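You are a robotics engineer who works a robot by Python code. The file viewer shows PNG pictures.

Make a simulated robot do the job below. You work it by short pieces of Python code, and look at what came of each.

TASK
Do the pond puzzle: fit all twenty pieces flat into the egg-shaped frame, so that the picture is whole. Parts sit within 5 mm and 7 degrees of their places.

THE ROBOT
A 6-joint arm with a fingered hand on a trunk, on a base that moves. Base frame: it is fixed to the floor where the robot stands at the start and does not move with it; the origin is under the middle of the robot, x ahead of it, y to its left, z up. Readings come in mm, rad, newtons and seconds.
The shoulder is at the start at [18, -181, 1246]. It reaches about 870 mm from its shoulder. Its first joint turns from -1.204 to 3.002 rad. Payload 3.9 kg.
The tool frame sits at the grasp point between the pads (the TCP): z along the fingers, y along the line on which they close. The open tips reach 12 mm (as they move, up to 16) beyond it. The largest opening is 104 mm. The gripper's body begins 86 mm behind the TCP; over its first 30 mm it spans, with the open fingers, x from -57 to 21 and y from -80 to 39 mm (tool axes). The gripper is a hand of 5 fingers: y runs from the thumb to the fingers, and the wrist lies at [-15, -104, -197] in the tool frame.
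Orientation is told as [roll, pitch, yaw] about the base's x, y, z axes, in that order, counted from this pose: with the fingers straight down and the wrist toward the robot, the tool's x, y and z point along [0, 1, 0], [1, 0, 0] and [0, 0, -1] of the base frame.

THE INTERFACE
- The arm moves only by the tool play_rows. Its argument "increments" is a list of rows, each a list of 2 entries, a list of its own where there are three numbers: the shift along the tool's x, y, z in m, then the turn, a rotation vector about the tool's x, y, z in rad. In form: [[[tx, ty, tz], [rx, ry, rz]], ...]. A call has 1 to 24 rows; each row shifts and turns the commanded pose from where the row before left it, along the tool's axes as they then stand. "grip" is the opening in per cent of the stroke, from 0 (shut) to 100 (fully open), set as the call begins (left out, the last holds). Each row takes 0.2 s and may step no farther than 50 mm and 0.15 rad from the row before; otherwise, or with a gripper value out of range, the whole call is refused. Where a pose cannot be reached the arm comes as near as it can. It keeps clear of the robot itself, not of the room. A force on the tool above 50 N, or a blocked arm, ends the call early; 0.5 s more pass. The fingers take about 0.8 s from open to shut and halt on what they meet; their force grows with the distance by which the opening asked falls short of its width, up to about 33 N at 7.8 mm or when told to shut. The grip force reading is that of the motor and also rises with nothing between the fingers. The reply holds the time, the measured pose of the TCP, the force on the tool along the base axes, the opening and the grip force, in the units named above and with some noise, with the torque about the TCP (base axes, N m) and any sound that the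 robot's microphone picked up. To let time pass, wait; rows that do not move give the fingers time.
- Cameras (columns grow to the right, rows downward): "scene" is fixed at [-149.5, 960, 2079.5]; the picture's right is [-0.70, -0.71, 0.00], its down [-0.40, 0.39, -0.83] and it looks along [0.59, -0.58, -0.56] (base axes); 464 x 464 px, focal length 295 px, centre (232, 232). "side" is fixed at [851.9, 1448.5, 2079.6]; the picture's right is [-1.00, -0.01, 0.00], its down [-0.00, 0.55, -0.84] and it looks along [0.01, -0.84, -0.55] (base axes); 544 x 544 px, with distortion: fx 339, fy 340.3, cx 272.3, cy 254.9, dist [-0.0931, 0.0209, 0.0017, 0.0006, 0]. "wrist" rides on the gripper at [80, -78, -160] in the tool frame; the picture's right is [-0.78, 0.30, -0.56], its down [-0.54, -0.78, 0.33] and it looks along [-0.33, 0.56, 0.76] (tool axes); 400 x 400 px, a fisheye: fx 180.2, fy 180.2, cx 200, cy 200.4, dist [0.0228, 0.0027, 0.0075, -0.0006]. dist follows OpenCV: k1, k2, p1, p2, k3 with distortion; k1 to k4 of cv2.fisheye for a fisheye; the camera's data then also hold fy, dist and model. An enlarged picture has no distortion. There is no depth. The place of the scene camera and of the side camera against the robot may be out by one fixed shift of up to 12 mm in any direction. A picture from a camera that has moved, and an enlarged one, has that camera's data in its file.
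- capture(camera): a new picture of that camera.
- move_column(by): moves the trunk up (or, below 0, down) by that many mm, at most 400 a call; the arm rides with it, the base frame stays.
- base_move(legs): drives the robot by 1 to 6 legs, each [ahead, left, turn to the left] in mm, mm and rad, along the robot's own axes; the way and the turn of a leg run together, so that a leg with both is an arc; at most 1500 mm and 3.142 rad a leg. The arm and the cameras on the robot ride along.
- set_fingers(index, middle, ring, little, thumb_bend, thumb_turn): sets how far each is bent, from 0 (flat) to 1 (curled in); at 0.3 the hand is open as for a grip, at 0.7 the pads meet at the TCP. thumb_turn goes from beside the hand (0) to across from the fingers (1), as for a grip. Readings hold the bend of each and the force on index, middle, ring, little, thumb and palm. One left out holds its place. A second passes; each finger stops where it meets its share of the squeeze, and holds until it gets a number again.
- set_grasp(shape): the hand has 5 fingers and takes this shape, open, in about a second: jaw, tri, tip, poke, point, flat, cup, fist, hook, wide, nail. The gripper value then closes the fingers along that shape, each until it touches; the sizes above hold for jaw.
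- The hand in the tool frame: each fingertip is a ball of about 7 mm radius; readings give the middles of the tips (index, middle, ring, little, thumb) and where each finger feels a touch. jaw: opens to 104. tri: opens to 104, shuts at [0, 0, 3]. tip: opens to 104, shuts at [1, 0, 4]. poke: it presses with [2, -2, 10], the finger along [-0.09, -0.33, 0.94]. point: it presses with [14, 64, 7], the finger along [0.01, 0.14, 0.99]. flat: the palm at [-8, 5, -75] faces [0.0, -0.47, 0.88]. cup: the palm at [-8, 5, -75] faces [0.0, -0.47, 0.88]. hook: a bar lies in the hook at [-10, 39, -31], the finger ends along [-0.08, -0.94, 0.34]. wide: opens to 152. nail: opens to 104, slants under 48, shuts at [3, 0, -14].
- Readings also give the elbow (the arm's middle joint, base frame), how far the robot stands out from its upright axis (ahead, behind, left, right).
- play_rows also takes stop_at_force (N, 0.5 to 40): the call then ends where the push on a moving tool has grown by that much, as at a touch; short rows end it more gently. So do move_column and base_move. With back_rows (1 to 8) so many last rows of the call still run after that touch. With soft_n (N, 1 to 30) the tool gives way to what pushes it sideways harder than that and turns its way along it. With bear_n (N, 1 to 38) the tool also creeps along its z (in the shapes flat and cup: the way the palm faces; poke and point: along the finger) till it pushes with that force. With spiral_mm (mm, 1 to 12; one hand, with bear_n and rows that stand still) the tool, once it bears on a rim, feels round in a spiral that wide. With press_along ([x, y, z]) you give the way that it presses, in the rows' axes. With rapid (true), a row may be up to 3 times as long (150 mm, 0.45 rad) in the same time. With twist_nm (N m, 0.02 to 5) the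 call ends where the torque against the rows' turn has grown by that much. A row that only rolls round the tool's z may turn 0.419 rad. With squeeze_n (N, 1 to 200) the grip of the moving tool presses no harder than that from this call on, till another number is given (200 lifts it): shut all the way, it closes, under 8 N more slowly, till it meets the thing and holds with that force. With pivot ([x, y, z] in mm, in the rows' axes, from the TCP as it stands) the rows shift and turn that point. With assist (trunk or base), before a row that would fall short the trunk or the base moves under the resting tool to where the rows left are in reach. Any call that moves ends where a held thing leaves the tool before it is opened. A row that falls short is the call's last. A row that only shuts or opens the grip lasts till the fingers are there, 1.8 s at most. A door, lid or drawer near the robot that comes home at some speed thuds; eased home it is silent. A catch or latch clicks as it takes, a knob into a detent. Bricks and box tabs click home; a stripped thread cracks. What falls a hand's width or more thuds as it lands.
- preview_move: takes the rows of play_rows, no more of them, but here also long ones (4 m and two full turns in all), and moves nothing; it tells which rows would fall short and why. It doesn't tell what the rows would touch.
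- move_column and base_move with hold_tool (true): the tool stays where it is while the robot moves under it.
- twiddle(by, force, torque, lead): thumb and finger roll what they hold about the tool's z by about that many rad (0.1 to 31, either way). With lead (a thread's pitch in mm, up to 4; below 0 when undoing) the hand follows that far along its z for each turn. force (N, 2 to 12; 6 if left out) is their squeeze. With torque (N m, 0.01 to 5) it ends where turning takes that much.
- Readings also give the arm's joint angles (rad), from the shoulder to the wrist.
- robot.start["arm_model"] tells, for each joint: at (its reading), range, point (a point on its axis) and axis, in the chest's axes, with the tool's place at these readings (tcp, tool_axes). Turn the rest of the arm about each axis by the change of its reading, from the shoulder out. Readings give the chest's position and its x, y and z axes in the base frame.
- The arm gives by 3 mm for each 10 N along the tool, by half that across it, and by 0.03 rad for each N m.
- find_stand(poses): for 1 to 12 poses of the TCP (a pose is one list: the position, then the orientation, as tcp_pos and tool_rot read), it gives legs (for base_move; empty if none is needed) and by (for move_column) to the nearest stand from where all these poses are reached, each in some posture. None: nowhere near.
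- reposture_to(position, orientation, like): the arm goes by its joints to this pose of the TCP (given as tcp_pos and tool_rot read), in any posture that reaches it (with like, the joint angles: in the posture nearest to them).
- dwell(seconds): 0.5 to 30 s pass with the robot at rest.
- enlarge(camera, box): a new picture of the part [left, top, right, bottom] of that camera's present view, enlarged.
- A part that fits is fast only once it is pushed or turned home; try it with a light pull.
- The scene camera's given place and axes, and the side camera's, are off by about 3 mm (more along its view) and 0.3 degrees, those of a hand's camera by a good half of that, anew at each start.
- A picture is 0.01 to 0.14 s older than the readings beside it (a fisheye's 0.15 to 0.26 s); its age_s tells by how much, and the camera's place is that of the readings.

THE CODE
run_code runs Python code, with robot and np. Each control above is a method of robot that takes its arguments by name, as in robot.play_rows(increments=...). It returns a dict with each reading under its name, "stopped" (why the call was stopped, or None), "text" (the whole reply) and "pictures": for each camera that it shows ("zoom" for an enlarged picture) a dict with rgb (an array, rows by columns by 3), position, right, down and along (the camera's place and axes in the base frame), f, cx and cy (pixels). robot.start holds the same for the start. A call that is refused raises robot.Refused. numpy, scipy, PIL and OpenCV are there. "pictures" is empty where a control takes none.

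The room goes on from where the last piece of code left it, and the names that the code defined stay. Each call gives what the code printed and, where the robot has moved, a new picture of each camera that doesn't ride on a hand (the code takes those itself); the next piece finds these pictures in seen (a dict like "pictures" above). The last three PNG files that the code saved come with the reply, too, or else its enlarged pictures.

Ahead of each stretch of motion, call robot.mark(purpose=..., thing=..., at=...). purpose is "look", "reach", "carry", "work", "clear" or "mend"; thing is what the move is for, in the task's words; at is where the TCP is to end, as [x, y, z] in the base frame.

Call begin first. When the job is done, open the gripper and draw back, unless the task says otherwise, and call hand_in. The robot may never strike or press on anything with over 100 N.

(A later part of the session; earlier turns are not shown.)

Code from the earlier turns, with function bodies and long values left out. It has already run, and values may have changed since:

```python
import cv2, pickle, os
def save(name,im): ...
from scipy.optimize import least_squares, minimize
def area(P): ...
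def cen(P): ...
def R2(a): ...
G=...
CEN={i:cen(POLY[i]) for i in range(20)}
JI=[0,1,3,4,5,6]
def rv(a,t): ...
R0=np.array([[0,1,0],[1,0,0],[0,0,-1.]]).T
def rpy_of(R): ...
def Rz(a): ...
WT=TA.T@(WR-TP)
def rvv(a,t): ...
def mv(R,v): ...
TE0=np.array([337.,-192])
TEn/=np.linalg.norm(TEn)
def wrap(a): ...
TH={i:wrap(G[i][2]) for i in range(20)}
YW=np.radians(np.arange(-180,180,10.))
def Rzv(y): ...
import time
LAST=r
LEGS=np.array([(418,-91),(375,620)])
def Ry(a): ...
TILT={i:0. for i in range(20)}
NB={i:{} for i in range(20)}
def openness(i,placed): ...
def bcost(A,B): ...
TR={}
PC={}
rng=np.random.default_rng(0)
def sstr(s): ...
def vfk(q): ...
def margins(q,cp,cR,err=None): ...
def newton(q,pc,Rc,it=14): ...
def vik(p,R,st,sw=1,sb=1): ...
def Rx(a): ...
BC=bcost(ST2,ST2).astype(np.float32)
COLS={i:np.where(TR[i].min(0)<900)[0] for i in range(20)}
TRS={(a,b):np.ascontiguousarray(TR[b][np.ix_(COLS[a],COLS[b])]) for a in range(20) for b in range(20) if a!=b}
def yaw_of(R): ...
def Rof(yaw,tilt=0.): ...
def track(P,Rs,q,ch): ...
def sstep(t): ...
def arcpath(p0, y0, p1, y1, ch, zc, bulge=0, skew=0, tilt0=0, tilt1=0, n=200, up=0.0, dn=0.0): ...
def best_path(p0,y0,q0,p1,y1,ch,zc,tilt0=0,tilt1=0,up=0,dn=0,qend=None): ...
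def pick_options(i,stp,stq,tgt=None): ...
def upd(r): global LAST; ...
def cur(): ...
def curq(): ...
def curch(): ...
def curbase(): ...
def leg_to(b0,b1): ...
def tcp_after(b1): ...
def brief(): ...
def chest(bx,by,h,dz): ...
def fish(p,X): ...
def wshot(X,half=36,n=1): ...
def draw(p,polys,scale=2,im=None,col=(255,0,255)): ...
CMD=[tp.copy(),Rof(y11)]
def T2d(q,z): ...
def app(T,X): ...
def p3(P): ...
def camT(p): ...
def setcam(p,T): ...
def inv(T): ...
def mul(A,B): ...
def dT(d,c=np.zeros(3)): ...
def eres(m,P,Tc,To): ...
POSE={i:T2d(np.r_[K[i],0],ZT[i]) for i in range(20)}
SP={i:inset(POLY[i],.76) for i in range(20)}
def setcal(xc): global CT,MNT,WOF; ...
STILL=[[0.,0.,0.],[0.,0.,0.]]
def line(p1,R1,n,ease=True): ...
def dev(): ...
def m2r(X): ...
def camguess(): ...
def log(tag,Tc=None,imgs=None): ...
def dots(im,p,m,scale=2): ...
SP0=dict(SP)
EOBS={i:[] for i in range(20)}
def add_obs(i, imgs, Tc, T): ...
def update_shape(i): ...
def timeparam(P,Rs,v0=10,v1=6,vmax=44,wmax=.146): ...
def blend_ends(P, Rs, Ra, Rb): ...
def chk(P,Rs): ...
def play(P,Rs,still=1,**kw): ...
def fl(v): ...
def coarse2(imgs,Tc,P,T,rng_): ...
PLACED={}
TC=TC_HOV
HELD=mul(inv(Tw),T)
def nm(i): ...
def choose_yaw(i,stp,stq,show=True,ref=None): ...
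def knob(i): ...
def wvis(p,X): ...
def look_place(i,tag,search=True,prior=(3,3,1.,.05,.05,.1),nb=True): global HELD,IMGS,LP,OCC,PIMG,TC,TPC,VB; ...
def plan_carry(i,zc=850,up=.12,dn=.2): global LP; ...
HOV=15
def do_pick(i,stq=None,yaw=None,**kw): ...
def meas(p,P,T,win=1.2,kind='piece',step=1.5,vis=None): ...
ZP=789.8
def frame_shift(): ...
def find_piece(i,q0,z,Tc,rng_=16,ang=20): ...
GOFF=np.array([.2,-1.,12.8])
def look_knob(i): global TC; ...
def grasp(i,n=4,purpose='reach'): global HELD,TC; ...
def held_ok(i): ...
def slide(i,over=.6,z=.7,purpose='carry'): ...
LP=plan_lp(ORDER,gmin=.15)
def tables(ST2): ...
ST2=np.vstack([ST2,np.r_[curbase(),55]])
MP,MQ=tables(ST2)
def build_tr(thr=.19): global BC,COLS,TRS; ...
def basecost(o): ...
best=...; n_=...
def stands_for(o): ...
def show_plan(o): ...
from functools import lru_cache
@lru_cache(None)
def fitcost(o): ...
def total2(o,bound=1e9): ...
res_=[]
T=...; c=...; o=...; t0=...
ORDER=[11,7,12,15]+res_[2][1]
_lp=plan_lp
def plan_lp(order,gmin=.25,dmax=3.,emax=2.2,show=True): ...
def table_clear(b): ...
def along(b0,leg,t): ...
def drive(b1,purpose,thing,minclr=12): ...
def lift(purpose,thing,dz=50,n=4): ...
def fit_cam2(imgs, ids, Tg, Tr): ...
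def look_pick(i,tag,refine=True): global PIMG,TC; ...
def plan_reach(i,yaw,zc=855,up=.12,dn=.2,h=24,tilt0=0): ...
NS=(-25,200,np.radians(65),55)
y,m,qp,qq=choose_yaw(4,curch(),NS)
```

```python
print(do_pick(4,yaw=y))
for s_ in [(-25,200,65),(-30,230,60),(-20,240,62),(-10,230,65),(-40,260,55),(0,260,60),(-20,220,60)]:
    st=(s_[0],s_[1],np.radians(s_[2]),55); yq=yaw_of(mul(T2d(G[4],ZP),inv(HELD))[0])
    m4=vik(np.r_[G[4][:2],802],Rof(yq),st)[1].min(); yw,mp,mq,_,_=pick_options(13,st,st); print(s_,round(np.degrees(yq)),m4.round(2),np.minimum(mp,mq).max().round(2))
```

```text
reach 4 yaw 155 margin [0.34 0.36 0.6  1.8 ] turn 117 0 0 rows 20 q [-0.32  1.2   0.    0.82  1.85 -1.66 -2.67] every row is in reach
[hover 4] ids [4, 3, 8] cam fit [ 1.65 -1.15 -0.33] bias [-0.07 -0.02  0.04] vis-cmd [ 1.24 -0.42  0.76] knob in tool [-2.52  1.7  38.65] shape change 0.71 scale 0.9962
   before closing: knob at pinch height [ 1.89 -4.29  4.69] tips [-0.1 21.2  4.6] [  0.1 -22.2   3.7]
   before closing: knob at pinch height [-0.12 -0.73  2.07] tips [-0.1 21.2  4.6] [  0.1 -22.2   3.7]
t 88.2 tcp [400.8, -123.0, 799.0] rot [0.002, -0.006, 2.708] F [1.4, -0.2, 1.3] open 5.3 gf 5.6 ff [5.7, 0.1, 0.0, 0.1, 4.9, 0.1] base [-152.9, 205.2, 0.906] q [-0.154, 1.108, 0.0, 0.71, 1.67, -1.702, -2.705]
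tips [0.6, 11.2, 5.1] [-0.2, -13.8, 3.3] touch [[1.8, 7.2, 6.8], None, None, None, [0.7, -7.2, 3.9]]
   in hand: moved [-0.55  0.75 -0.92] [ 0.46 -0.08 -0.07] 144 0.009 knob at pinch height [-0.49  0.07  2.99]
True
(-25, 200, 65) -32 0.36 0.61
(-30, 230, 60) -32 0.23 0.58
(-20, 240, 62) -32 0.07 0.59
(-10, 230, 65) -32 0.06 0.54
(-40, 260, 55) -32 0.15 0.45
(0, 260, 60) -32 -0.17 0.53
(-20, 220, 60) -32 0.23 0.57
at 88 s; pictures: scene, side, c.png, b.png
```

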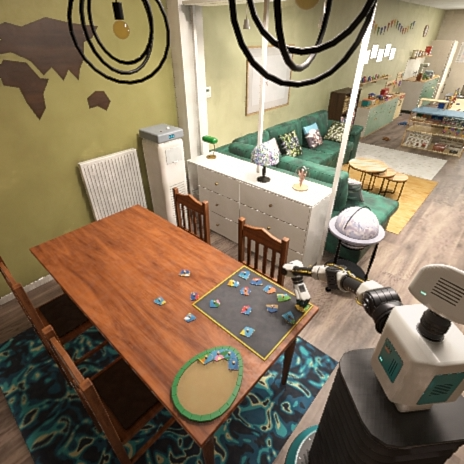

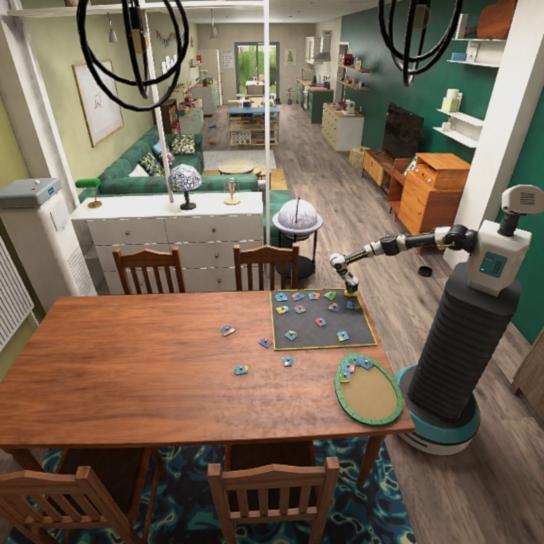

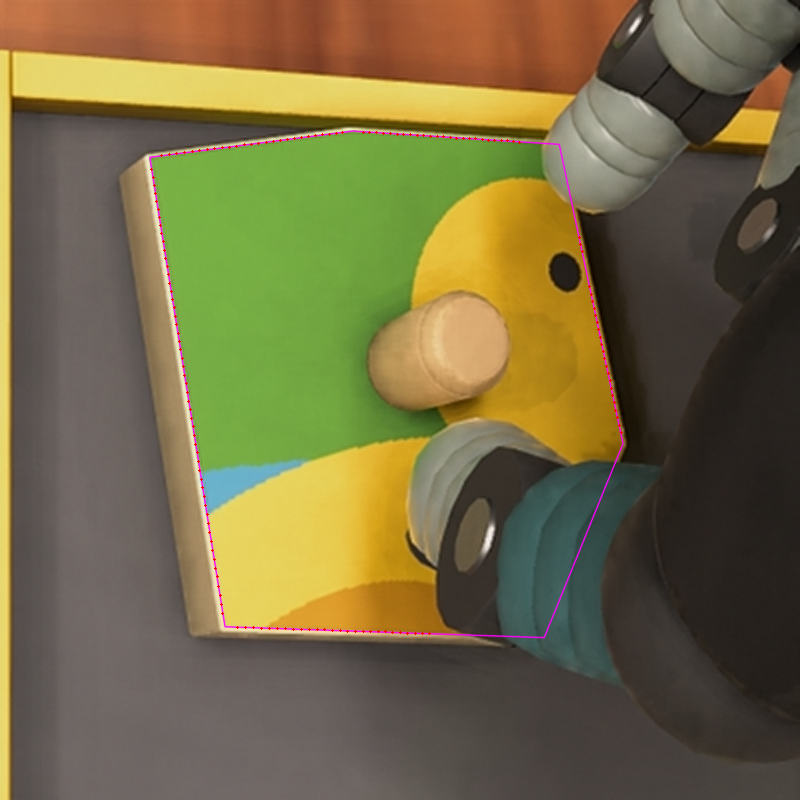

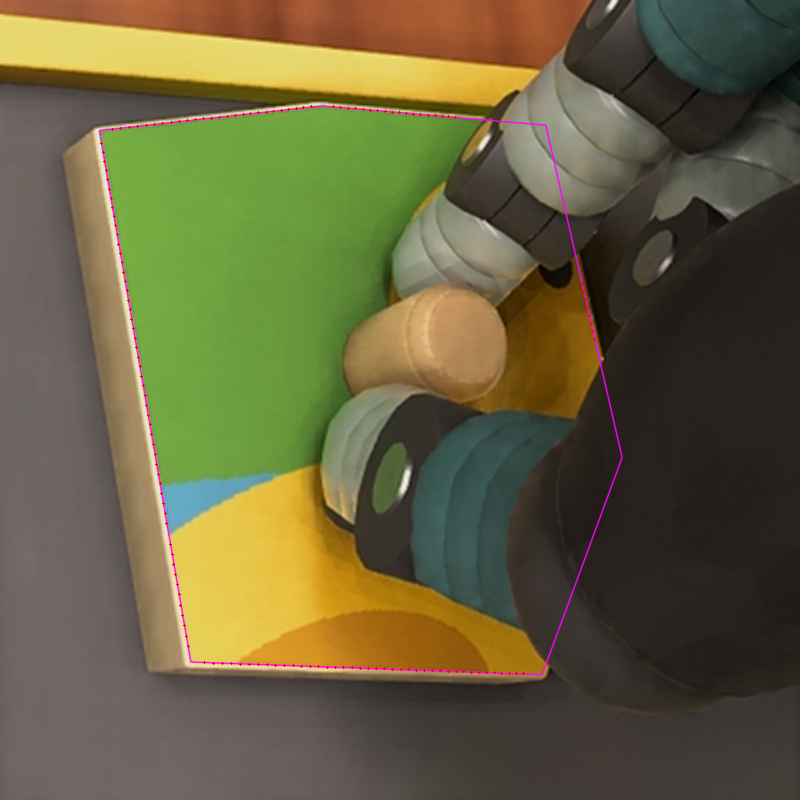

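```python
def do_carry(i,**kw):
    P,Rs,ok=plan_carry(i,**kw)
    if not ok: return False
    robot.mark(purpose='carry',thing=nm(i),at=fl(P[-1]-[0,0,HOV])); r=play(P,Rs,still=3); brief()
    if r['stopped']: return False
    look_place(i,'hover',search='rot',nb='all'); print('   knob in pinch',app(HELD,np.r_[CEN[i],9.3])); return True
def do_pick(i,stq=None,yaw=None,**kw):
    if yaw is None: yaw,m,qp,qq=choose_yaw(i,curch(),curch() if stq is None else stq)
    P,Rs,ok=plan_reach(i,yaw,**kw)
    if not ok: return False
    robot.mark(purpose='reach',thing=nm(i),at=fl(P[-1]-[0,0,25])); r=play(P,Rs,still=3)
    if r['stopped']: return False
    look_pick(i,f'hover {i}'); os.replace('a.png','c.png')
    k=app(inv(mul(TC,inv(CT))),knob(i))
    if np.abs(k[:2]).max()>7 and TILT[i]==0: return False
    return grasp(i)
VBF=np.array([.5,3.3,-1.])
lift('carry',nm(4))
if drive((-32,190,np.radians(65)),'carry',nm(4)): do_carry(4,up=0.)
```

```text
drive [  50.41 -111.23    0.23] clear table/legs [152. 225.] tcp y range -122.0 -3.0 z 850.0
landed [-28.7  191.3    1.13] off [ 3.3   1.3  -0.08] clear [149. 222.] dev [-17.08  -7.73   5.64 -13.21  -4.29 -10.3 ]
clearances {4: 2.0, 13: 1.54, 19: 1.26, 17: 1.72, 8: 2.0, 16: 2.0, 10: 1.6, 1: 1.66, 18: 1.93, 6: 1.2, 5: 1.2, 3: 1.45, 14: 2.0, 2: 1.33, 9: 1.61, 0: 1.11} slack 0.0
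carry 4 margin [ 0.05 -0.18  0.29  1.61] turn -200 40 0 rows 28 q [ 0.98  0.07  0.    0.08 -0.63 -1.2   1.91] would fall short: row 8, 9, 10, 13, 14, 15, 16, 17, 18, 19, 20, 21, 22, 23, 24 (row 8: joint 4 at its end (1 is at the shoulder); short by 15.0 mm and 0.105 rad; another posture of the arm reaches the last pose; with assist the robot looks for a place from which the rows are in reach)
at 91 s; pictures: scene, side
```

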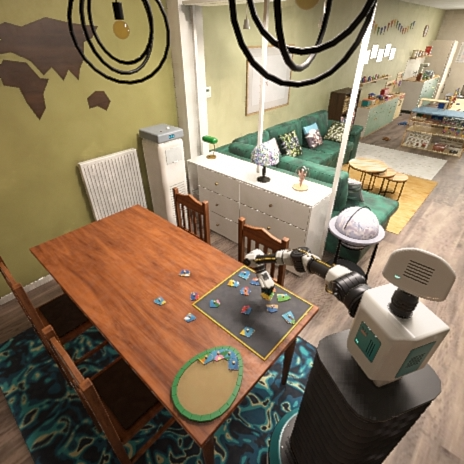

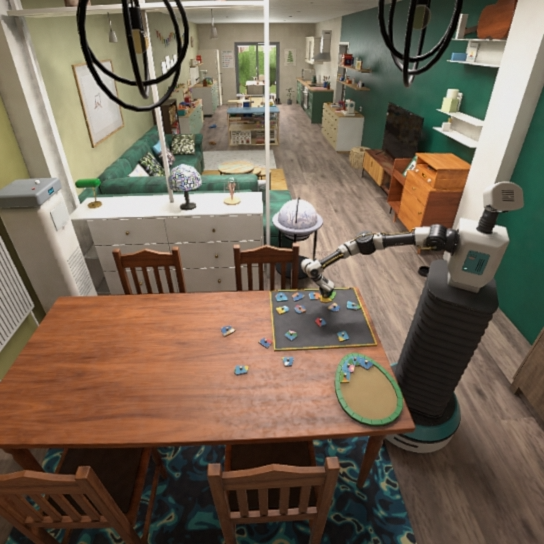

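```python
brief(); print(CMD[0],rpy_of(CMD[1])); txt=robot.preview_move(increments=[STILL])['text']; print(txt)
p,R=cur(); print((np.array(LAST['fingertips'])@R.T+p).round(1))
import ast
def resync():
    txt=robot.preview_move(increments=[STILL])['text']; F=np.array(ast.literal_eval(txt.split('(base frame): ')[1].split('\n')[0])); p,R=cur()
    d=(F-(np.array(LAST['fingertips'])@R.T+p)).mean(0); CMD[0],CMD[1]=p+d,R; return d
print(resync())
def jointpath(p0,y0,q0,p1,y1,q1,ch,zc,tilt0,tilt1,up,dn,n=200,pull=0.):
    t=np.linspace(0,1,n); s=sstep((t-up)/(1-up-dn)); Q=q0+s[:,None]*(q1-q0); Q[:,3]+=pull*4*s*(1-s); Q[:,0]-=.5*pull*4*s*(1-s)
    pp,RR,ax,pt=vfk(Q); cp,cR=ch; W=pt[:,4]@cR.T+cp; Rw=cR@RR; tl=tilt0+(tilt1-tilt0)*s; Rt=rvv(np.array([0,1.,0]),tl)
    M=Rw@np.swapaxes(Rt,1,2)@R0.T; yw=np.unwrap(np.arctan2(M[:,1,0]-M[:,0,1],M[:,0,0]+M[:,1,1])); yw+=wrap(y0-yw[0])*(1-s)+wrap(y1-yw[-1])*s
    Rs=Rzv(yw)@Rt; P=W-mv(Rs,WT); P[:,:2]+=(p0-P[0])[:2]*(1-s)[:,None]+(p1-P[-1])[:2]*s[:,None]
    P[:,2]=arcpath(p0,y0,p1,y1,ch,zc,n=n)[0][:,2]
    return P,Rs,yw[-1]-yw[0]
_best_path=best_path
def best_path(p0,y0,q0,p1,y1,ch,zc,tilt0=0,tilt1=0,up=0,dn=0):
    best=_best_path(p0,y0,q0,p1,y1,ch,zc,tilt0,tilt1,up,dn)
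    if best['m']>.17: return best
    q1,m1=vik(np.r_[p1[:2],zc],Rof(y1,tilt1),ch); qa=track([np.r_[p0[:2],zc]],[Rof(y0,tilt0)],q0,ch)[0][0]
    for pull in (0,.25,.5):
        P,Rs,dy=jointpath(p0,y0,qa,p1,y1,q1,ch,zc,tilt0,tilt1,up,dn,pull=pull); idx=np.linspace(0,199,30).astype(int); Q,m=track(P[idx],Rs[idx],q0,ch)
        sc=min(m.min(),.18)-.03-pull/50
        if sc>best['sc']: best=dict(sc=sc,m=m.min(),P=P,Rs=Rs,Q=Q,dy=dy,bulge='joint',skew=pull,mc=m.min(0))
    return best
P,Rs,ok=plan_carry(4,up=0.); print(P.round().astype(int).tolist())
```

```text
t 91.4 tcp [568.0, -10.3, 853.5] rot [0.012, 0.007, 2.922] F [0.1, 0.0, -0.1] open 4.3 gf 6.6 ff [6.2, 0.0, 0.0, 0.1, 6.5, 0.0] base [-28.7, 191.3, 1.133] q [-0.3, 1.223, 0.0, 0.817, 1.85, -1.696, -2.641]
[585.08  -2.57 847.86] [0.   0.   2.93]
every row is in reach
fingertips at the last pose, as now bent (base frame): [[564.0, -9.0, 841.0], [580.0, -1.0, 903.0], [586.0, 14.0, 911.0], [590.0, 26.0, 915.0], [587.0, -13.0, 842.0]]
[[557.   -8.5 848.3]
 [571.9  -0.4 911.5]
 [577.5  13.9 919. ]
 [581.   25.1 923.2]
 [580.  -13.6 850.8]]
[ 7.91  0.1  -8.17]
clearances {4: 2.0, 13: 1.54, 19: 1.26, 17: 1.72, 8: 2.0, 16: 2.0, 10: 1.6, 1: 1.66, 18: 1.93, 6: 1.2, 5: 1.2, 3: 1.45, 14: 2.0, 2: 1.33, 9: 1.61, 0: 1.11} slack 0.0
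carry 4 margin [0.05 0.   0.5  1.83] turn -200 joint 0.5 rows 31 q [ 0.98  0.07  0.    0.08 -0.63 -1.2   1.91] every row is in reach
[[574, 4, 846], [571, 26, 847], [566, 56, 848], [558, 95, 848], [550, 137, 849], [544, 179, 849], [541, 216, 849], [541, 248, 850], [544, 276, 850], [548, 302, 850], [554, 324, 850], [561, 344, 850], [569, 361, 850], [577, 376, 850], [585, 389, 850], [593, 400, 850], [600, 409, 850], [606, 418, 850], [610, 426, 850], [613, 433, 850], [613, 440, 850], [611, 448, 850], [605, 458, 850], [597, 469, 850], [584, 484, 850], [566, 502, 848], [547, 521, 846], [532, 534, 842], [530, 536, 831], [530, 536, 824], [530, 536, 818]]
at 91 s; pictures: scene, side
```

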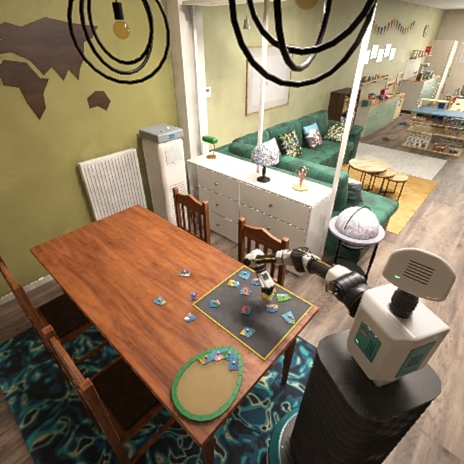

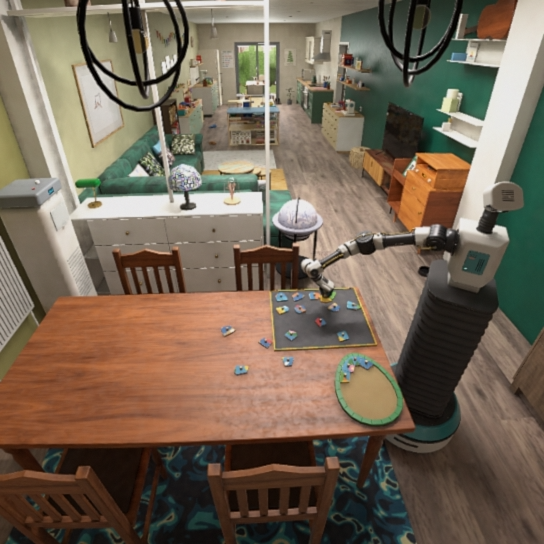

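```python
print(curch(),chest(*curbase(),55),LAST['trunk travel left (down, up)'])
R,p=mul(T2d(LP[4]['drop'],ZP+HOV),inv(HELD)); p=p-VBF; yq=yaw_of(R); print(p,np.degrees(yq))
for ch_ in (curch(),chest(*curbase(),55),chest(-25,200,np.radians(65),55),chest(*curbase(),30),chest(*curbase(),0)):
    for z in (803,818,850): print(z,*vik(np.r_[p[:2],z],Rof(yq),ch_))
```

```text
(array([ -71.2,  158.6, 1305.3]), array([[ 0.42, -0.91, -0.02],
       [ 0.91,  0.42,  0.  ],
       [ 0.01, -0.02,  1.  ]])) (array([ -33.86,  164.24, 1301.8 ]), array([[ 0.42, -0.91,  0.  ],
       [ 0.91,  0.42,  0.01],
       [-0.01, -0.  ,  1.  ]])) [-405.0, 52.0]
[529.93 536.39 818.09] -32.40199189490522
803 [ 0.79  0.07  0.    0.44 -0.57 -1.33  1.81] [ 0.4   0.77  0.6   2.41 -1.02]
818 [ 0.97  0.07  0.    0.09 -0.63 -1.2   1.91] [0.05 0.04 0.95 2.92 9.  ]
850 [ 0.83  0.07  0.    0.5  -0.58 -1.41  1.76] [0.46 0.9  0.69 2.51 9.  ]
803 [ 0.74  0.03  0.    0.55 -0.62 -1.4   1.82] [0.43 1.02 0.44 2.18 9.  ]
818 [ 0.72  0.03  0.    0.64 -0.62 -1.46  1.78] [0.43 1.17 0.4  2.13 9.  ]
850 [ 0.7   0.03  0.    0.79 -0.61 -1.56  1.71] [0.43 1.38 0.36 2.08 9.  ]
803 [ 0.69  0.03  0.    0.65 -0.62 -1.44  1.79] [0.43 1.19 0.33 2.05 9.  ]
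818 [ 0.67  0.03  0.    0.73 -0.61 -1.49  1.76] [0.44 1.3  0.3  2.01 9.  ]
850 [ 0.66  0.04  0.    0.86 -0.61 -1.59  1.69] [0.42 1.45 0.27 1.98 9.  ]
803 [ 0.71  0.03  0.    0.72 -0.61 -1.5   1.75] [0.43 1.29 0.37 1.82 9.  ]
818 [ 0.7   0.03  0.    0.78 -0.61 -1.55  1.72] [0.43 1.37 0.36 1.8  9.  ]
850 [ 0.7   0.03  0.    0.9  -0.61 -1.64  1.65] [0.37 1.49 0.35 1.79 9.  ]
803 [ 0.7   0.03  0.    0.87 -0.61 -1.6   1.68] [0.41 1.46 0.35 1.46 9.  ]
818 [ 0.7   0.03  0.    0.91 -0.61 -1.64  1.65] [0.37 1.5  0.35 1.46 9.  ]
850 [ 0.71  0.04  0.    1.   -0.61 -1.72  1.59] [0.29 1.55 0.37 1.48 9.  ]
at 91 s; pictures: none, as the robot has not moved
```

```python
upd(robot.dwell(seconds=1.)); brief(); print(LAST['time'],curch()[0],curch()[1][:,2],resync())
P,Rs,ok=plan_carry(4,up=0.); print(P.round().astype(int).tolist())
```

```text
t 92.4 tcp [565.3, -10.4, 851.8] rot [0.016, 0.004, 2.921] F [-0.5, 0.8, -0.2] open 4.3 gf 6.0 ff [6.3, 0.0, 0.0, 0.0, 6.4, 0.0] base [-28.7, 191.2, 1.133] q [-0.318, 1.225, 0.0, 0.824, 1.866, -1.689, -2.634]
92.4 [ -71.3  158.4 1305.3] [-0.02  0.    1.  ] [10.45  0.09 -6.4 ]
clearances {4: 2.0, 13: 1.54, 19: 1.26, 17: 1.72, 8: 2.0, 16: 2.0, 10: 1.6, 1: 1.66, 18: 1.93, 6: 1.2, 5: 1.2, 3: 1.45, 14: 2.0, 2: 1.33, 9: 1.61, 0: 1.11} slack 0.0
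carry 4 margin [ 0.   -0.07  0.55  1.92] turn -200 joint 0.25 rows 30 q [ 1.    0.07  0.    0.04 -0.64 -1.18  1.93] every row is in reach
[[574, 4, 847], [572, 26, 847], [569, 57, 848], [566, 96, 848], [564, 136, 849], [565, 173, 849], [568, 207, 849], [572, 237, 850], [578, 265, 850], [585, 290, 850], [593, 313, 850], [601, 333, 850], [609, 350, 850], [617, 366, 850], [624, 380, 850], [630, 392, 850], [634, 403, 850], [637, 414, 850], [637, 423, 850], [635, 433, 850], [630, 444, 850], [621, 456, 850], [608, 469, 850], [591, 486, 850], [569, 506, 848], [548, 522, 846], [533, 534, 842], [530, 536, 831], [530, 536, 824], [530, 536, 818]]
at 92 s; pictures: scene, side
```

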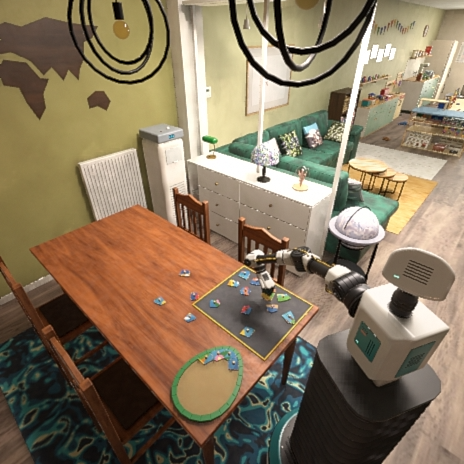

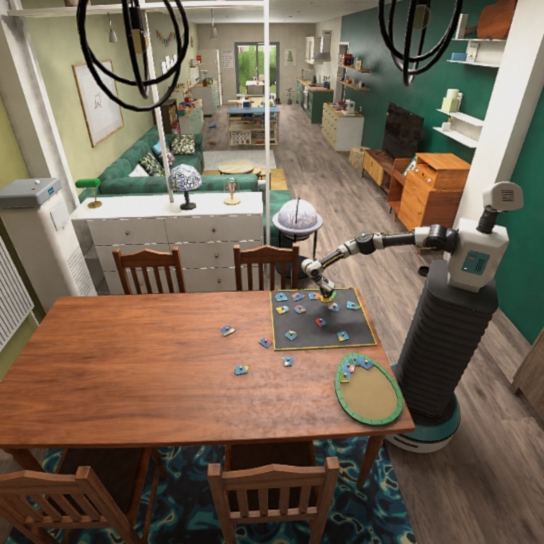

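```python
def rugtilt(bx,by,h):
    a=h-np.radians(57); w=np.array([bx,by])+235*np.array([np.cos(a),np.sin(a)]); on=w[0]-(178+(300-w[1])*.06)
    return (rv(np.array([-np.sin(a),np.cos(a),0]),-.0275) if on>0 else np.eye(3)),on
def chest(bx,by,h,dz):
    T,on=rugtilt(bx,by,h)
    return T@Rz(h)@np.array([-20.7-.109*dz,-6.8,1246.8+dz])+[bx,by,3.4*(on>0)],T@Rz(h)@Ry(.0324-.000425*dz)@Rx(.0031)
print(chest(*curbase(),55),curch())
R,p=mul(T2d(LP[4]['drop'],ZP+HOV),inv(HELD)); p=p-VBF; yq=yaw_of(R)
for dz in (20,0,-20,-40):
    ch_=chest(*curbase(),dz); print(dz,*vik(np.r_[p[:2],802],Rof(yq),ch_),*vik(cur()[0],cur()[1],ch_)); yw,mp,mq,_,_=pick_options(13,ch_,ch_); print('   13:',np.minimum(mp,mq).max())
```

```text
(array([ -69.31,  159.21, 1304.46]), array([[ 0.42, -0.91, -0.02],
       [ 0.91,  0.42,  0.  ],
       [ 0.01, -0.02,  1.  ]])) (array([ -71.3,  158.4, 1305.3]), array([[ 0.42, -0.91, -0.02],
       [ 0.91,  0.42,  0.  ],
       [ 0.01, -0.02,  1.  ]]))
20 [ 0.82  0.07  0.    0.5  -0.58 -1.4   1.77] [0.46 0.91 0.66 2.09 9.  ] [-0.59  1.4   0.    0.94  2.18 -1.58 -2.65] [0.36 0.31 2.29 3.58 9.  ]
   13: 0.4709289799285865
0 [ 0.79  0.07  0.    0.64 -0.57 -1.49  1.72] [0.47 1.16 0.6  1.78 9.  ] [-0.89  1.57  0.    0.96  2.5  -1.48 -2.75] [0.25 0.16 2.48 3.78 9.  ]
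   13: 0.5834312908050302
-20 [ 0.77  0.07  0.    0.75 -0.57 -1.56  1.67] [0.45 1.32 0.57 1.52 9.  ] [-1.04  1.67 -0.    0.96  2.67 -1.43 -2.84] [ 0.11  0.06  2.53  3.71 -1.07]
   13: 0.5867894147138311
-40 [ 0.77  0.08  0.    0.84 -0.56 -1.62  1.63] [0.38 1.42 0.56 1.29 9.  ] [-0.85  1.6  -0.    0.98  2.5  -1.49 -2.75] [ 0.26  0.13  2.51  3.44 -1.11]
   13: 0.540083367732451
at 92 s; pictures: none, as the robot has not moved
```

```python
def plan_carry(i,zc=850,up=.12,dn=.2,extra=0.):
    global LP
    LP=plan_lp(ORDER); R,p=mul(T2d(LP[i]['drop'],ZP+HOV+extra),inv(HELD)); p=p-VBF
    yw=yaw_of(R@Ry(-TILT[i])); b=best_path(CMD[0],yaw_of(CMD[1]@Ry(-TILT[i])),curq(),p,yw,curch(),max(zc,CMD[0][2],p[2]),up=up,dn=dn,tilt0=TILT[i],tilt1=TILT[i])
    P,Rs=timeparam(b['P'],blend_ends(b['P'],b['Rs'],CMD[1],R),v1=6 if extra==0 else 14)
    txt=chk(P,Rs).split('\n')[0]; print('carry',i,'margin',b['mc'][:4],'turn',round(np.degrees(b['dy'])),b['bulge'],b['skew'],'rows',len(P),'q',b['Q'][-1],txt)
    return P,Rs,(b['m']>.05 and txt.startswith('every'))
def column(by,purpose,thing):
    robot.mark(purpose=purpose,thing=thing,at=fl(CMD[0]+[0,0,by])); r=upd(robot.move_column(by=float(by))); c=CMD[0]+[0,0,by]; Rc=CMD[1]; d=resync()
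    print('column',by,'tcp',LAST['tcp_pos'],LAST['tool_rot'],'cmd-expected',CMD[0]-c,'cmd-read',d,'travel',LAST['trunk travel left (down, up)'],'q',LAST['joint angles'])
    if r['stopped'] or 'sound' in r['text']: print(r['text'])
    return r
def dzcur(): return -350-LAST['trunk travel left (down, up)'][0]
P,Rs,ok=plan_carry(4,up=0,dn=0,extra=65); print(P.round().astype(int).tolist())
if ok:
    robot.mark(purpose='carry',thing=nm(4),at=fl(P[-1])); play(P,Rs,still=0); brief(); print(dev(),LAST['trunk travel left (down, up)'],resync())
```

```text
clearances {4: 2.0, 13: 1.54, 19: 1.26, 17: 1.72, 8: 2.0, 16: 2.0, 10: 1.6, 1: 1.66, 18: 1.93, 6: 1.2, 5: 1.2, 3: 1.45, 14: 2.0, 2: 1.33, 9: 1.61, 0: 1.11} slack 0.0
carry 4 margin [0.15 0.   0.49 1.81] turn -200 joint 0.5 rows 28 q [ 0.8   0.08  0.    0.67 -0.57 -1.53  1.68] would fall short: row 3, 4, 5, 6, 7, 8, 9, 10, 11, 12, 13, 14, 15, 16, 17, 18, 19, 20, 21, 22, 23, 24 (row 3: joint 1 at its end (1 is at the shoulder); short by 22.0 mm and 0.035 rad; another posture of the arm reaches the last pose; with assist the robot looks for a place from which the rows are in reach)
[[572, -1, 855], [565, 19, 863], [553, 48, 870], [540, 86, 875], [527, 128, 879], [520, 168, 881], [517, 203, 882], [518, 234, 883], [522, 261, 883], [528, 285, 883], [536, 307, 883], [544, 326, 883], [554, 343, 883], [564, 358, 883], [573, 371, 883], [582, 382, 883], [590, 392, 883], [597, 402, 883], [602, 411, 883], [605, 420, 883], [605, 429, 883], [602, 440, 883], [596, 453, 883], [586, 470, 883], [571, 490, 883], [554, 511, 883], [540, 526, 883], [530, 536, 883]]
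at 92 s; pictures: scene, side
```

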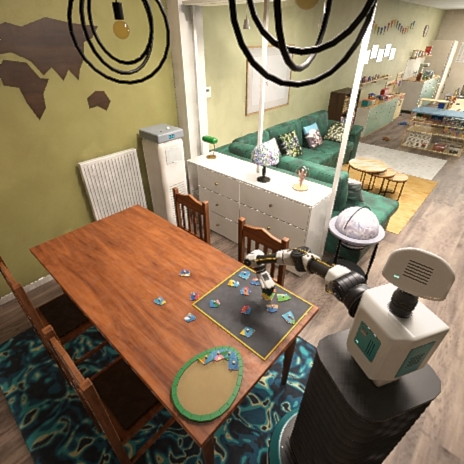

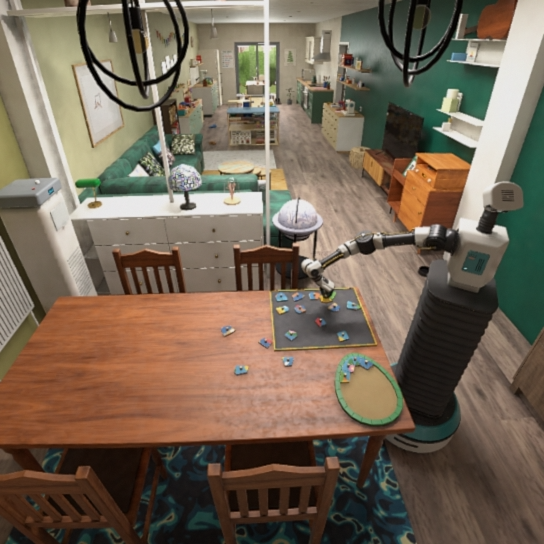

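```python
def vtrack(P,Rs,q0,ch):
    cp,cR=ch; q=np.tile(q0,(len(P),1)); Q=[];E=[]
    for k in range(P.shape[1]):
        q,e=newton(q,(P[:,k]-cp)@cR,cR.T@Rs[:,k],it=8); Q.append(q);E.append(e)
    Q=np.stack(Q,1); return Q,margins(Q,cp,cR,np.stack(E,1))
def optpath(p0,y0,q0,p1,y1,ch,zc,tilt0,tilt1,up,dn,dy,zmin=842,goal=.2):
    base=arcpath(p0,y0,p1,y0+dy,ch,zc,up=up,dn=dn)[0]; t=np.linspace(0,1,200); s=sstep((t-up)/(1-up-dn))
    Bs=np.stack([27/4*s*(1-s)**2,27/4*s*s*(1-s)]); idx=np.linspace(0,199,28).astype(int); Rt=rvv(np.array([0,1.,0]),tilt0+(tilt1-tilt0)*s)
    def mkp(V,ii):
        O=np.einsum('nkc,kt->ntc',V,Bs[:,ii]); P=base[ii]+O[...,:3]; P[...,2]=np.maximum(P[...,2],np.minimum(base[ii,2],zmin))
        return P,Rzv(y0+dy*s[ii]+O[...,3])@Rt[ii]
    mu=np.zeros((2,4)); sg=np.tile([60,60,20,.4],(2,1)).astype(float); best=None
    for it in range(7):
        V=mu+sg*rng.standard_normal((140,2,4)); V[0]=mu
        if best is not None: V[1]=best[1]
        P,Rs=mkp(V,idx); Q,m=vtrack(P,Rs,q0,ch); mm=m.min(2); g=np.minimum(goal,np.maximum(mm[:,:1],.05)+t[idx]*.6)
        sc=-np.maximum(g-mm,0).max(1)-.3*np.maximum(g-mm,0).mean(1)-np.abs(np.diff(Q,axis=1)).sum((1,2))*.004-((V/[100,100,40,.8])**2).sum((1,2))*.006
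        o=np.argsort(-sc)[:16]; mu=V[o].mean(0); sg=V[o].std(0)*1.15+[1,1,.5,.01]
        if best is None or sc[o[0]]>best[0]: best=(sc[o[0]],V[o[0]].copy(),Q[o[0]],m[o[0]])
    P,Rs=mkp(best[1][None],np.arange(200)); m=best[3]
    return dict(sc=min(m.min(),.18)-.03,m=m.min(),P=P[0],Rs=Rs[0],Q=best[2],dy=dy,bulge='opt',skew=best[1].round(1).tolist(),mc=m.min(0))
def best_path(p0,y0,q0,p1,y1,ch,zc,tilt0=0,tilt1=0,up=0,dn=0):
    best=_best_path(p0,y0,q0,p1,y1,ch,zc,tilt0,tilt1,up,dn)
    if best['m']>.17: return best
    d=wrap(y1-y0)
    for dy in (d,d-np.sign(d)*2*np.pi):
        if abs(dy)>4.9: continue
        b=optpath(p0,y0,q0,p1,y1,ch,zc,tilt0,tilt1,up,dn,dy)
        if b['m']>best['m']+.02: best=b
        if best['m']>.15: break
    return best
t0=time.time(); P,Rs,ok=plan_carry(4,up=0,dn=0,extra=65); print(P.round().astype(int).tolist(),time.time()-t0)
if ok:
    robot.mark(purpose='carry',thing=nm(4),at=fl(P[-1])); play(P,Rs,still=0); brief(); print(dev(),LAST['trunk travel left (down, up)'],resync())
```

```text
clearances {4: 2.0, 13: 1.54, 19: 1.26, 17: 1.72, 8: 2.0, 16: 2.0, 10: 1.6, 1: 1.66, 18: 1.93, 6: 1.2, 5: 1.2, 3: 1.45, 14: 2.0, 2: 1.33, 9: 1.61, 0: 1.11} slack 0.0
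carry 4 margin [0.15 0.   0.24 1.57] turn -200 0 -0.7 rows 26 q [ 0.8   0.08  0.    0.67 -0.57 -1.53  1.68] would fall short: row 4, 5, 6, 7, 8, 9, 10, 11, 12, 13, 14, 15, 16, 17, 18, 19, 20, 21, 22, 23, 24 (row 4: joint 4 at its end (1 is at the shoulder); short by 17.0 mm and 0.052 rad; another posture of the arm reaches the last pose; with assist the robot looks for a place from which the rows are in reach)
[[575, -1, 856], [573, 20, 865], [571, 52, 872], [567, 92, 878], [564, 129, 881], [561, 162, 883], [559, 191, 883], [557, 218, 883], [555, 243, 883], [553, 266, 883], [551, 288, 883], [549, 309, 883], [547, 329, 883], [546, 349, 883], [544, 367, 883], [543, 385, 883], [541, 402, 883], [540, 418, 883], [538, 434, 883], [537, 450, 883], [536, 465, 883], [535, 480, 883], [533, 495, 883], [532, 509, 883], [531, 523, 883], [530, 536, 883]] 5.204160928726196
at 92 s; pictures: scene, side
```

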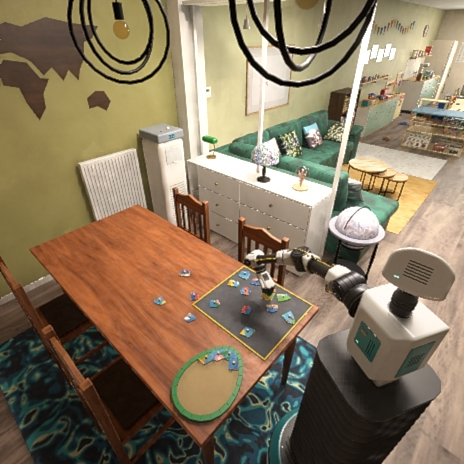

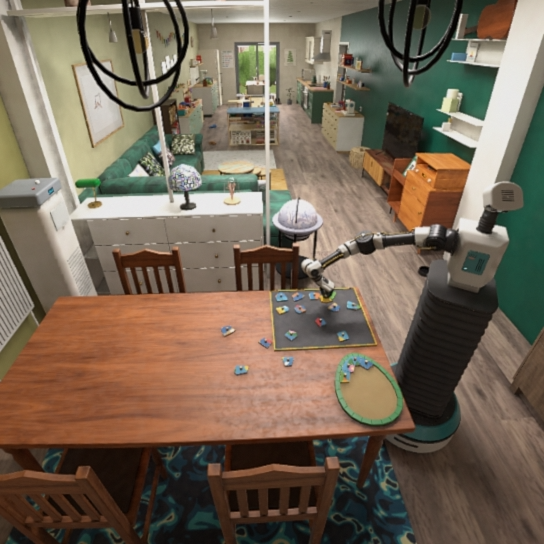

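```python
R,p=mul(T2d(LP[4]['drop'],ZP+HOV+65),inv(HELD)); p=p-VBF; y0=yaw_of(CMD[1]); y1=yaw_of(R); d=wrap(y1-y0); print(np.degrees([y0,y1,d]))
b=optpath(CMD[0],y0,curq(),p,y1,curch(),883,0,0,0,0,d-2*np.pi); print(b['skew']); idx=np.linspace(0,199,28).astype(int)
print(np.c_[b['P'][idx],b['Q'][:,JI],margins(b['Q'],*curch())])
```

```text
[167.36 -32.4  160.24]
[[33.2, 34.0, -4.5, 0.2], [52.6, 53.6, 0.4, 0.3]]
[[575.75 -10.31 845.4    0.19   1.07   0.4    1.37  -1.84  -2.85   0.15   0.     1.8    3.07]
 [576.4   -7.5  850.22   0.05   1.11   0.54   1.53  -1.83  -2.76   0.18   0.15   1.84   3.11]
 [578.25   0.66 854.76   0.01   1.13   0.59   1.59  -1.82  -2.7    0.19   0.2    1.87   3.15]
 [581.69  15.94 859.54   0.01   1.14   0.63   1.62  -1.82  -2.62   0.19   0.24   1.89   3.18]
 [585.67  33.99 863.34   0.03   1.14   0.65   1.64  -1.81  -2.55   0.2    0.26   1.89   3.19]
 [590.36  55.9  866.75   0.07   1.13   0.67   1.65  -1.8   -2.45   0.2    0.28   1.88   3.18]
 [596.33  84.98 870.18   0.13   1.12   0.69   1.65  -1.78  -2.33   0.22   0.3    1.87   3.17]
 [601.81 113.34 872.73   0.17   1.1    0.71   1.65  -1.76  -2.21   0.25   0.33   1.85   3.15]
 [607.29 143.83 874.86   0.21   1.09   0.74   1.66  -1.71  -2.08   0.3    0.37   1.83   3.12]
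 [613.19 180.54 876.75   0.24   1.07   0.79   1.67  -1.63  -1.91   0.37   0.43   1.8    3.08]
 [617.73 213.63 877.92   0.24   1.05   0.85   1.67  -1.55  -1.74   0.46   0.5    1.77   3.04]
 [621.87 251.78 878.66   0.24   1.03   0.94   1.65  -1.42  -1.53   0.58   0.57   1.73   2.97]
 [624.28 284.82 878.91   0.22   1.     1.02   1.61  -1.3   -1.32   0.7    0.63   1.68   2.9 ]
 [625.34 316.98 879.24   0.21   0.97   1.12   1.52  -1.18  -1.09   0.82   0.67   1.62   2.8 ]
 [624.67 352.05 879.73   0.2    0.91   1.22   1.34  -1.07  -0.78   0.94   0.7    1.51   2.64]
 [622.32 380.78 880.22   0.21   0.84   1.29   1.12  -1.01  -0.49   0.99   0.75   1.38   2.46]
 [618.29 407.32 880.75   0.23   0.75   1.34   0.86  -1.    -0.2    1.     0.83   1.21   2.26]
 [611.66 434.64 881.33   0.28   0.63   1.35   0.56  -1.04   0.1    0.97   0.94   0.99   2.06]
 [604.24 455.7  881.81   0.33   0.52   1.33   0.31  -1.09   0.34   0.92   1.04   0.8    1.93]
 [594.22 476.41 882.27   0.4    0.41   1.28   0.06  -1.15   0.58   0.81   1.17   0.62   1.85]
 [584.46 491.63 882.59   0.46   0.32   1.21  -0.13  -1.21   0.78   0.72   1.27   0.51   1.85]
 [574.19 504.22 882.83   0.52   0.25   1.12  -0.29  -1.28   0.97   0.65   1.35   0.45   1.9 ]
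 [562.43 515.62 883.     0.59   0.19   1.02  -0.41  -1.35   1.17   0.59   1.41   0.43   1.99]
 [552.71 523.23 883.07   0.65   0.15   0.92  -0.49  -1.41   1.33   0.55   1.41   0.45   2.1 ]
 [544.09 528.88 883.1    0.7    0.12   0.83  -0.53  -1.46   1.47   0.52   1.37   0.5    2.21]
 [536.29 533.27 883.1    0.75   0.09   0.74  -0.56  -1.5    1.58   0.5    1.29   0.56   2.33]
 [531.81 535.51 883.09   0.78   0.08   0.69  -0.57  -1.52   1.65   0.48   1.23   0.61   2.4 ]
 [529.93 536.39 883.09   0.8    0.08   0.67  -0.57  -1.53   1.68   0.48   1.2    0.63   2.43]]
at 92 s; pictures: none, as the robot has not moved
```

```python
CMD[0],CMD[1]=cur()
P,Rs,ok=plan_carry(4,up=0,dn=0,extra=65); print(P.round().astype(int).tolist()); print(chk(P,Rs)); print((np.array(LAST['fingertips'])@Rs[-1].T+P[-1]).round())
if ok:
    robot.mark(purpose='carry',thing=nm(4),at=fl(P[-1])); play(P,Rs,still=0); brief(); print(dev(),LAST['trunk travel left (down, up)'],resync(),curch()[0])
```

```text
clearances {4: 2.0, 13: 1.54, 19: 1.26, 17: 1.72, 8: 2.0, 16: 2.0, 10: 1.6, 1: 1.66, 18: 1.93, 6: 1.2, 5: 1.2, 3: 1.45, 14: 2.0, 2: 1.33, 9: 1.61, 0: 1.11} slack 0.0
carry 4 margin [0.28 0.22 0.39 1.75] turn -200 80 0 rows 25 q [ 0.8   0.08  0.    0.67 -0.57 -1.53  1.68] would fall short: row 15, 16, 17, 18, 19, 20, 21, 22, 23, 24 (row 15: joint 1, 4 at its end (1 is at the shoulder); short by 26.0 mm and 0.14 rad; another posture of the arm reaches the last pose; with assist the robot looks for a place from which the rows are in reach)
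[[570, -2, 861], [580, 17, 868], [590, 39, 873], [599, 61, 876], [606, 85, 878], [613, 110, 880], [618, 136, 882], [622, 162, 882], [625, 189, 883], [626, 215, 883], [626, 242, 883], [625, 269, 883], [623, 295, 883], [619, 321, 883], [615, 346, 883], [609, 370, 883], [603, 394, 883], [595, 416, 883], [587, 437, 883], [578, 457, 883], [569, 476, 883], [559, 494, 883], [549, 510, 883], [539, 525, 883], [530, 536, 883]]
would fall short: row 15, 16, 17, 18, 19, 20, 21, 22, 23, 24 (row 15: joint 1, 4 at its end (1 is at the shoulder); short by 26.0 mm and 0.14 rad; another posture of the arm reaches the last pose; with assist the robot looks for a place from which the rows are in reach)
fingertips at the last pose, as now bent (base frame): [[547.0, 531.0, 873.0], [532.0, 529.0, 937.0], [522.0, 517.0, 945.0], [514.0, 508.0, 949.0], [528.0, 543.0, 876.0]]
[[540. 531. 878.]
 [522. 529. 941.]
 [512. 517. 949.]
 [505. 508. 953.]
 [520. 544. 880.]]
at 92 s; pictures: scene, side
```

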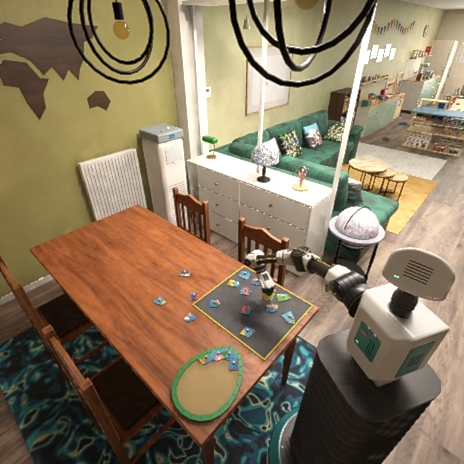

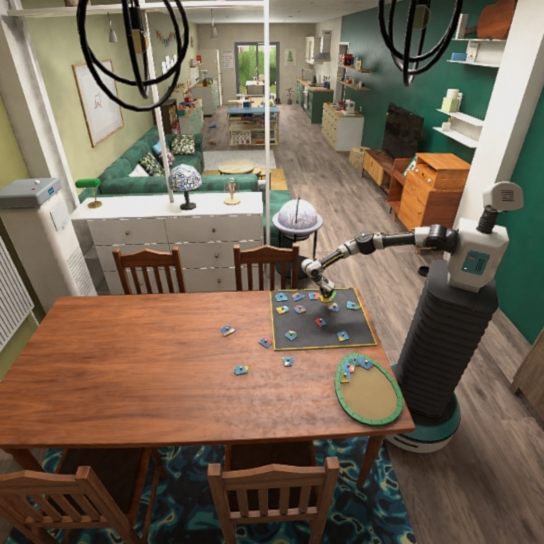

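```python
print(resync())
def best_path(p0,y0,q0,p1,y1,ch,zc,tilt0=0,tilt1=0,up=0,dn=0):
    best=_best_path(p0,y0,q0,p1,y1,ch,zc,tilt0,tilt1,up,dn)
    if best['m']>.17: return best
    d=wrap(y1-y0); first=True
    for dy in (d,d-np.sign(d)*2*np.pi):
        if abs(dy)>4.9: continue
        b=optpath(p0,y0,q0,p1,y1,ch,zc,tilt0,tilt1,up,dn,dy,goal=.25); b['m']=margins(b['Q'][2:],*ch).min() if b['mc'][4]>0 or b['m']>-1.01 else -1
        if b['m']>best['m']+.02: best=b
        if best['m']>.15: break
    return best
P,Rs,ok=plan_carry(4,up=0,dn=0,extra=65); print(P.round().astype(int).tolist()); print(chk(P,Rs)); print((np.array(LAST['fingertips'])@Rs[-1].T+P[-1]).round())
if ok:
    robot.mark(purpose='carry',thing=nm(4),at=fl(P[-1])); play(P,Rs,still=0); brief(); print(dev(),LAST['trunk travel left (down, up)'],resync(),curch()[0])
```

```text
[10.45  0.09 -6.4 ]
clearances {4: 2.0, 13: 1.54, 19: 1.26, 17: 1.72, 8: 2.0, 16: 2.0, 10: 1.6, 1: 1.66, 18: 1.93, 6: 1.2, 5: 1.2, 3: 1.45, 14: 2.0, 2: 1.33, 9: 1.61, 0: 1.11} slack 0.0
carry 4 margin [0.15 0.   0.43 1.86] turn -200 opt [[37.9, 36.6, -3.3, 0.2], [50.5, 59.2, -4.2, 0.3]] rows 26 q [ 0.8   0.08  0.    0.67 -0.57 -1.53  1.68] every row is in reach
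[[578, 0, 854], [584, 21, 861], [591, 52, 866], [600, 91, 871], [608, 133, 874], [615, 174, 876], [621, 212, 877], [625, 248, 877], [627, 281, 877], [628, 311, 877], [628, 338, 877], [626, 364, 877], [624, 387, 877], [620, 407, 877], [616, 426, 877], [611, 443, 877], [605, 459, 878], [599, 472, 878], [592, 485, 879], [584, 495, 879], [576, 505, 880], [568, 513, 880], [559, 521, 881], [550, 527, 882], [540, 532, 882], [530, 536, 883]]
every row is in reach
fingertips at the last pose, as now bent (base frame): [[537.0, 531.0, 880.0], [522.0, 529.0, 943.0], [511.0, 517.0, 951.0], [503.0, 508.0, 955.0], [517.0, 543.0, 882.0]]
[[540. 531. 878.]
 [522. 529. 941.]
 [512. 517. 949.]
 [505. 508. 953.]
 [520. 544. 880.]]
t 98.5 tcp [523.1, 535.3, 890.9] rot [0.005, 0.011, -0.562] F [0.2, -1.0, -0.1] open 4.3 gf 6.1 ff [6.2, 0.0, 0.0, 0.0, 6.0, 0.0] base [-28.7, 191.3, 1.133] q [0.74, 0.077, 0.0, 0.815, -0.555, -1.602, 1.637]
[-6.83 -1.09  7.81  5.75 14.04  3.55] [-405.0, 52.0] [ 4.77  1.12 -5.88] [ -71.6  164.2 1304.8]
at 98 s; pictures: scene, side
```

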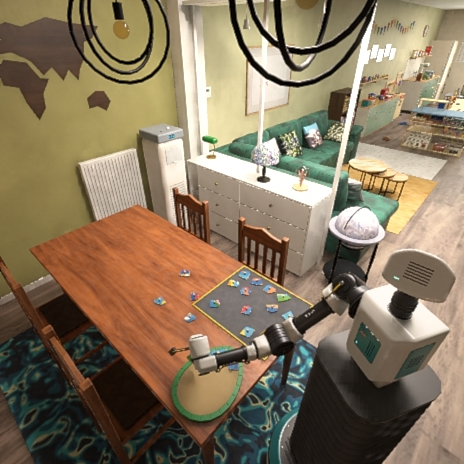

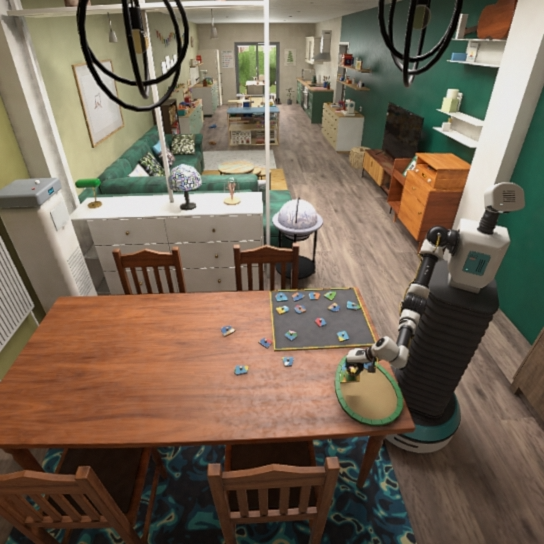

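```python
def resync(): d=CMD[0]-cur()[0]; CMD[0],CMD[1]=cur(); return d
resync(); column(-55,'carry',nm(4)); print(curch()[0],chest(*curbase(),dzcur())[0])
def to_hover(i,n=3):
    R,p=mul(T2d(LP[i]['drop'],ZP+HOV),inv(HELD)); p=p-VBF; print('to hover',p-CMD[0])
    robot.mark(purpose='carry',thing=nm(i),at=fl(p-[0,0,HOV])); P,Rs=line(p,R,n,ease=False); s=np.minimum(1,np.arange(1,n+1)/n*1.6)[:,None]; P[:,:2]=CMD[0][:2]+s*(p-CMD[0])[:2]
    r=play(P,Rs,still=2); brief(); look_place(i,'hover',search='rot',nb='all'); print('   knob in pinch',app(HELD,np.r_[CEN[i],9.3]))
VBF=np.array([.5,2.5,-.7])
to_hover(4)
```

```text
column -55 tcp [523.3, 536.6, 837.2] [-0.002, 0.015, -0.563] cmd-expected [0.2 1.3 1.3] cmd-read [-0.2 -1.3 53.7] travel [-350.0, 107.0] q [0.74, 0.075, 0.0, 0.867, -0.552, -1.632, 1.621]
[ -68.   169.9 1247.6] [ -65.27  164.95 1249.58]
to hover [  6.63   0.59 -19.41]
t 100.9 tcp [530.3, 536.3, 817.4] rot [0.006, -0.001, -0.56] F [0.4, 0.1, 0.3] open 4.3 gf 5.9 ff [6.1, 0.0, 0.0, 0.0, 6.1, 0.1] base [-28.7, 191.2, 1.133] q [0.754, 0.079, 0.0, 0.766, -0.567, -1.552, 1.669]
[hover] cam fit [-0.4   2.08  0.03] [164, 218, 88] 0.056 | vis-cmd [ 1.47  3.14 -1.18] [ 6.4 -0.4  2. ] F [0.4, 0.1, 0.3] ff 6.1 6.1
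   neighbours moved  11:unseen 7:unseen 12:[-0.2  -0.1  -0.01](67,0.02) 15:unseen
   slip [ 0.12 -0.24  0.6 ] [-0.48  1.89 -2.5 ] 143 5 0.04 | z 15.12 tilt [1.86 0.07] vs drop [ 1.08  0.47 -2.44] vs fin [-0.86  2.   -2.44] gaps {15: 2.45, -1: -0.3}
   knob in pinch [-0.4   0.51  2.4 ]
at 101 s; pictures: scene, side, a.png
```

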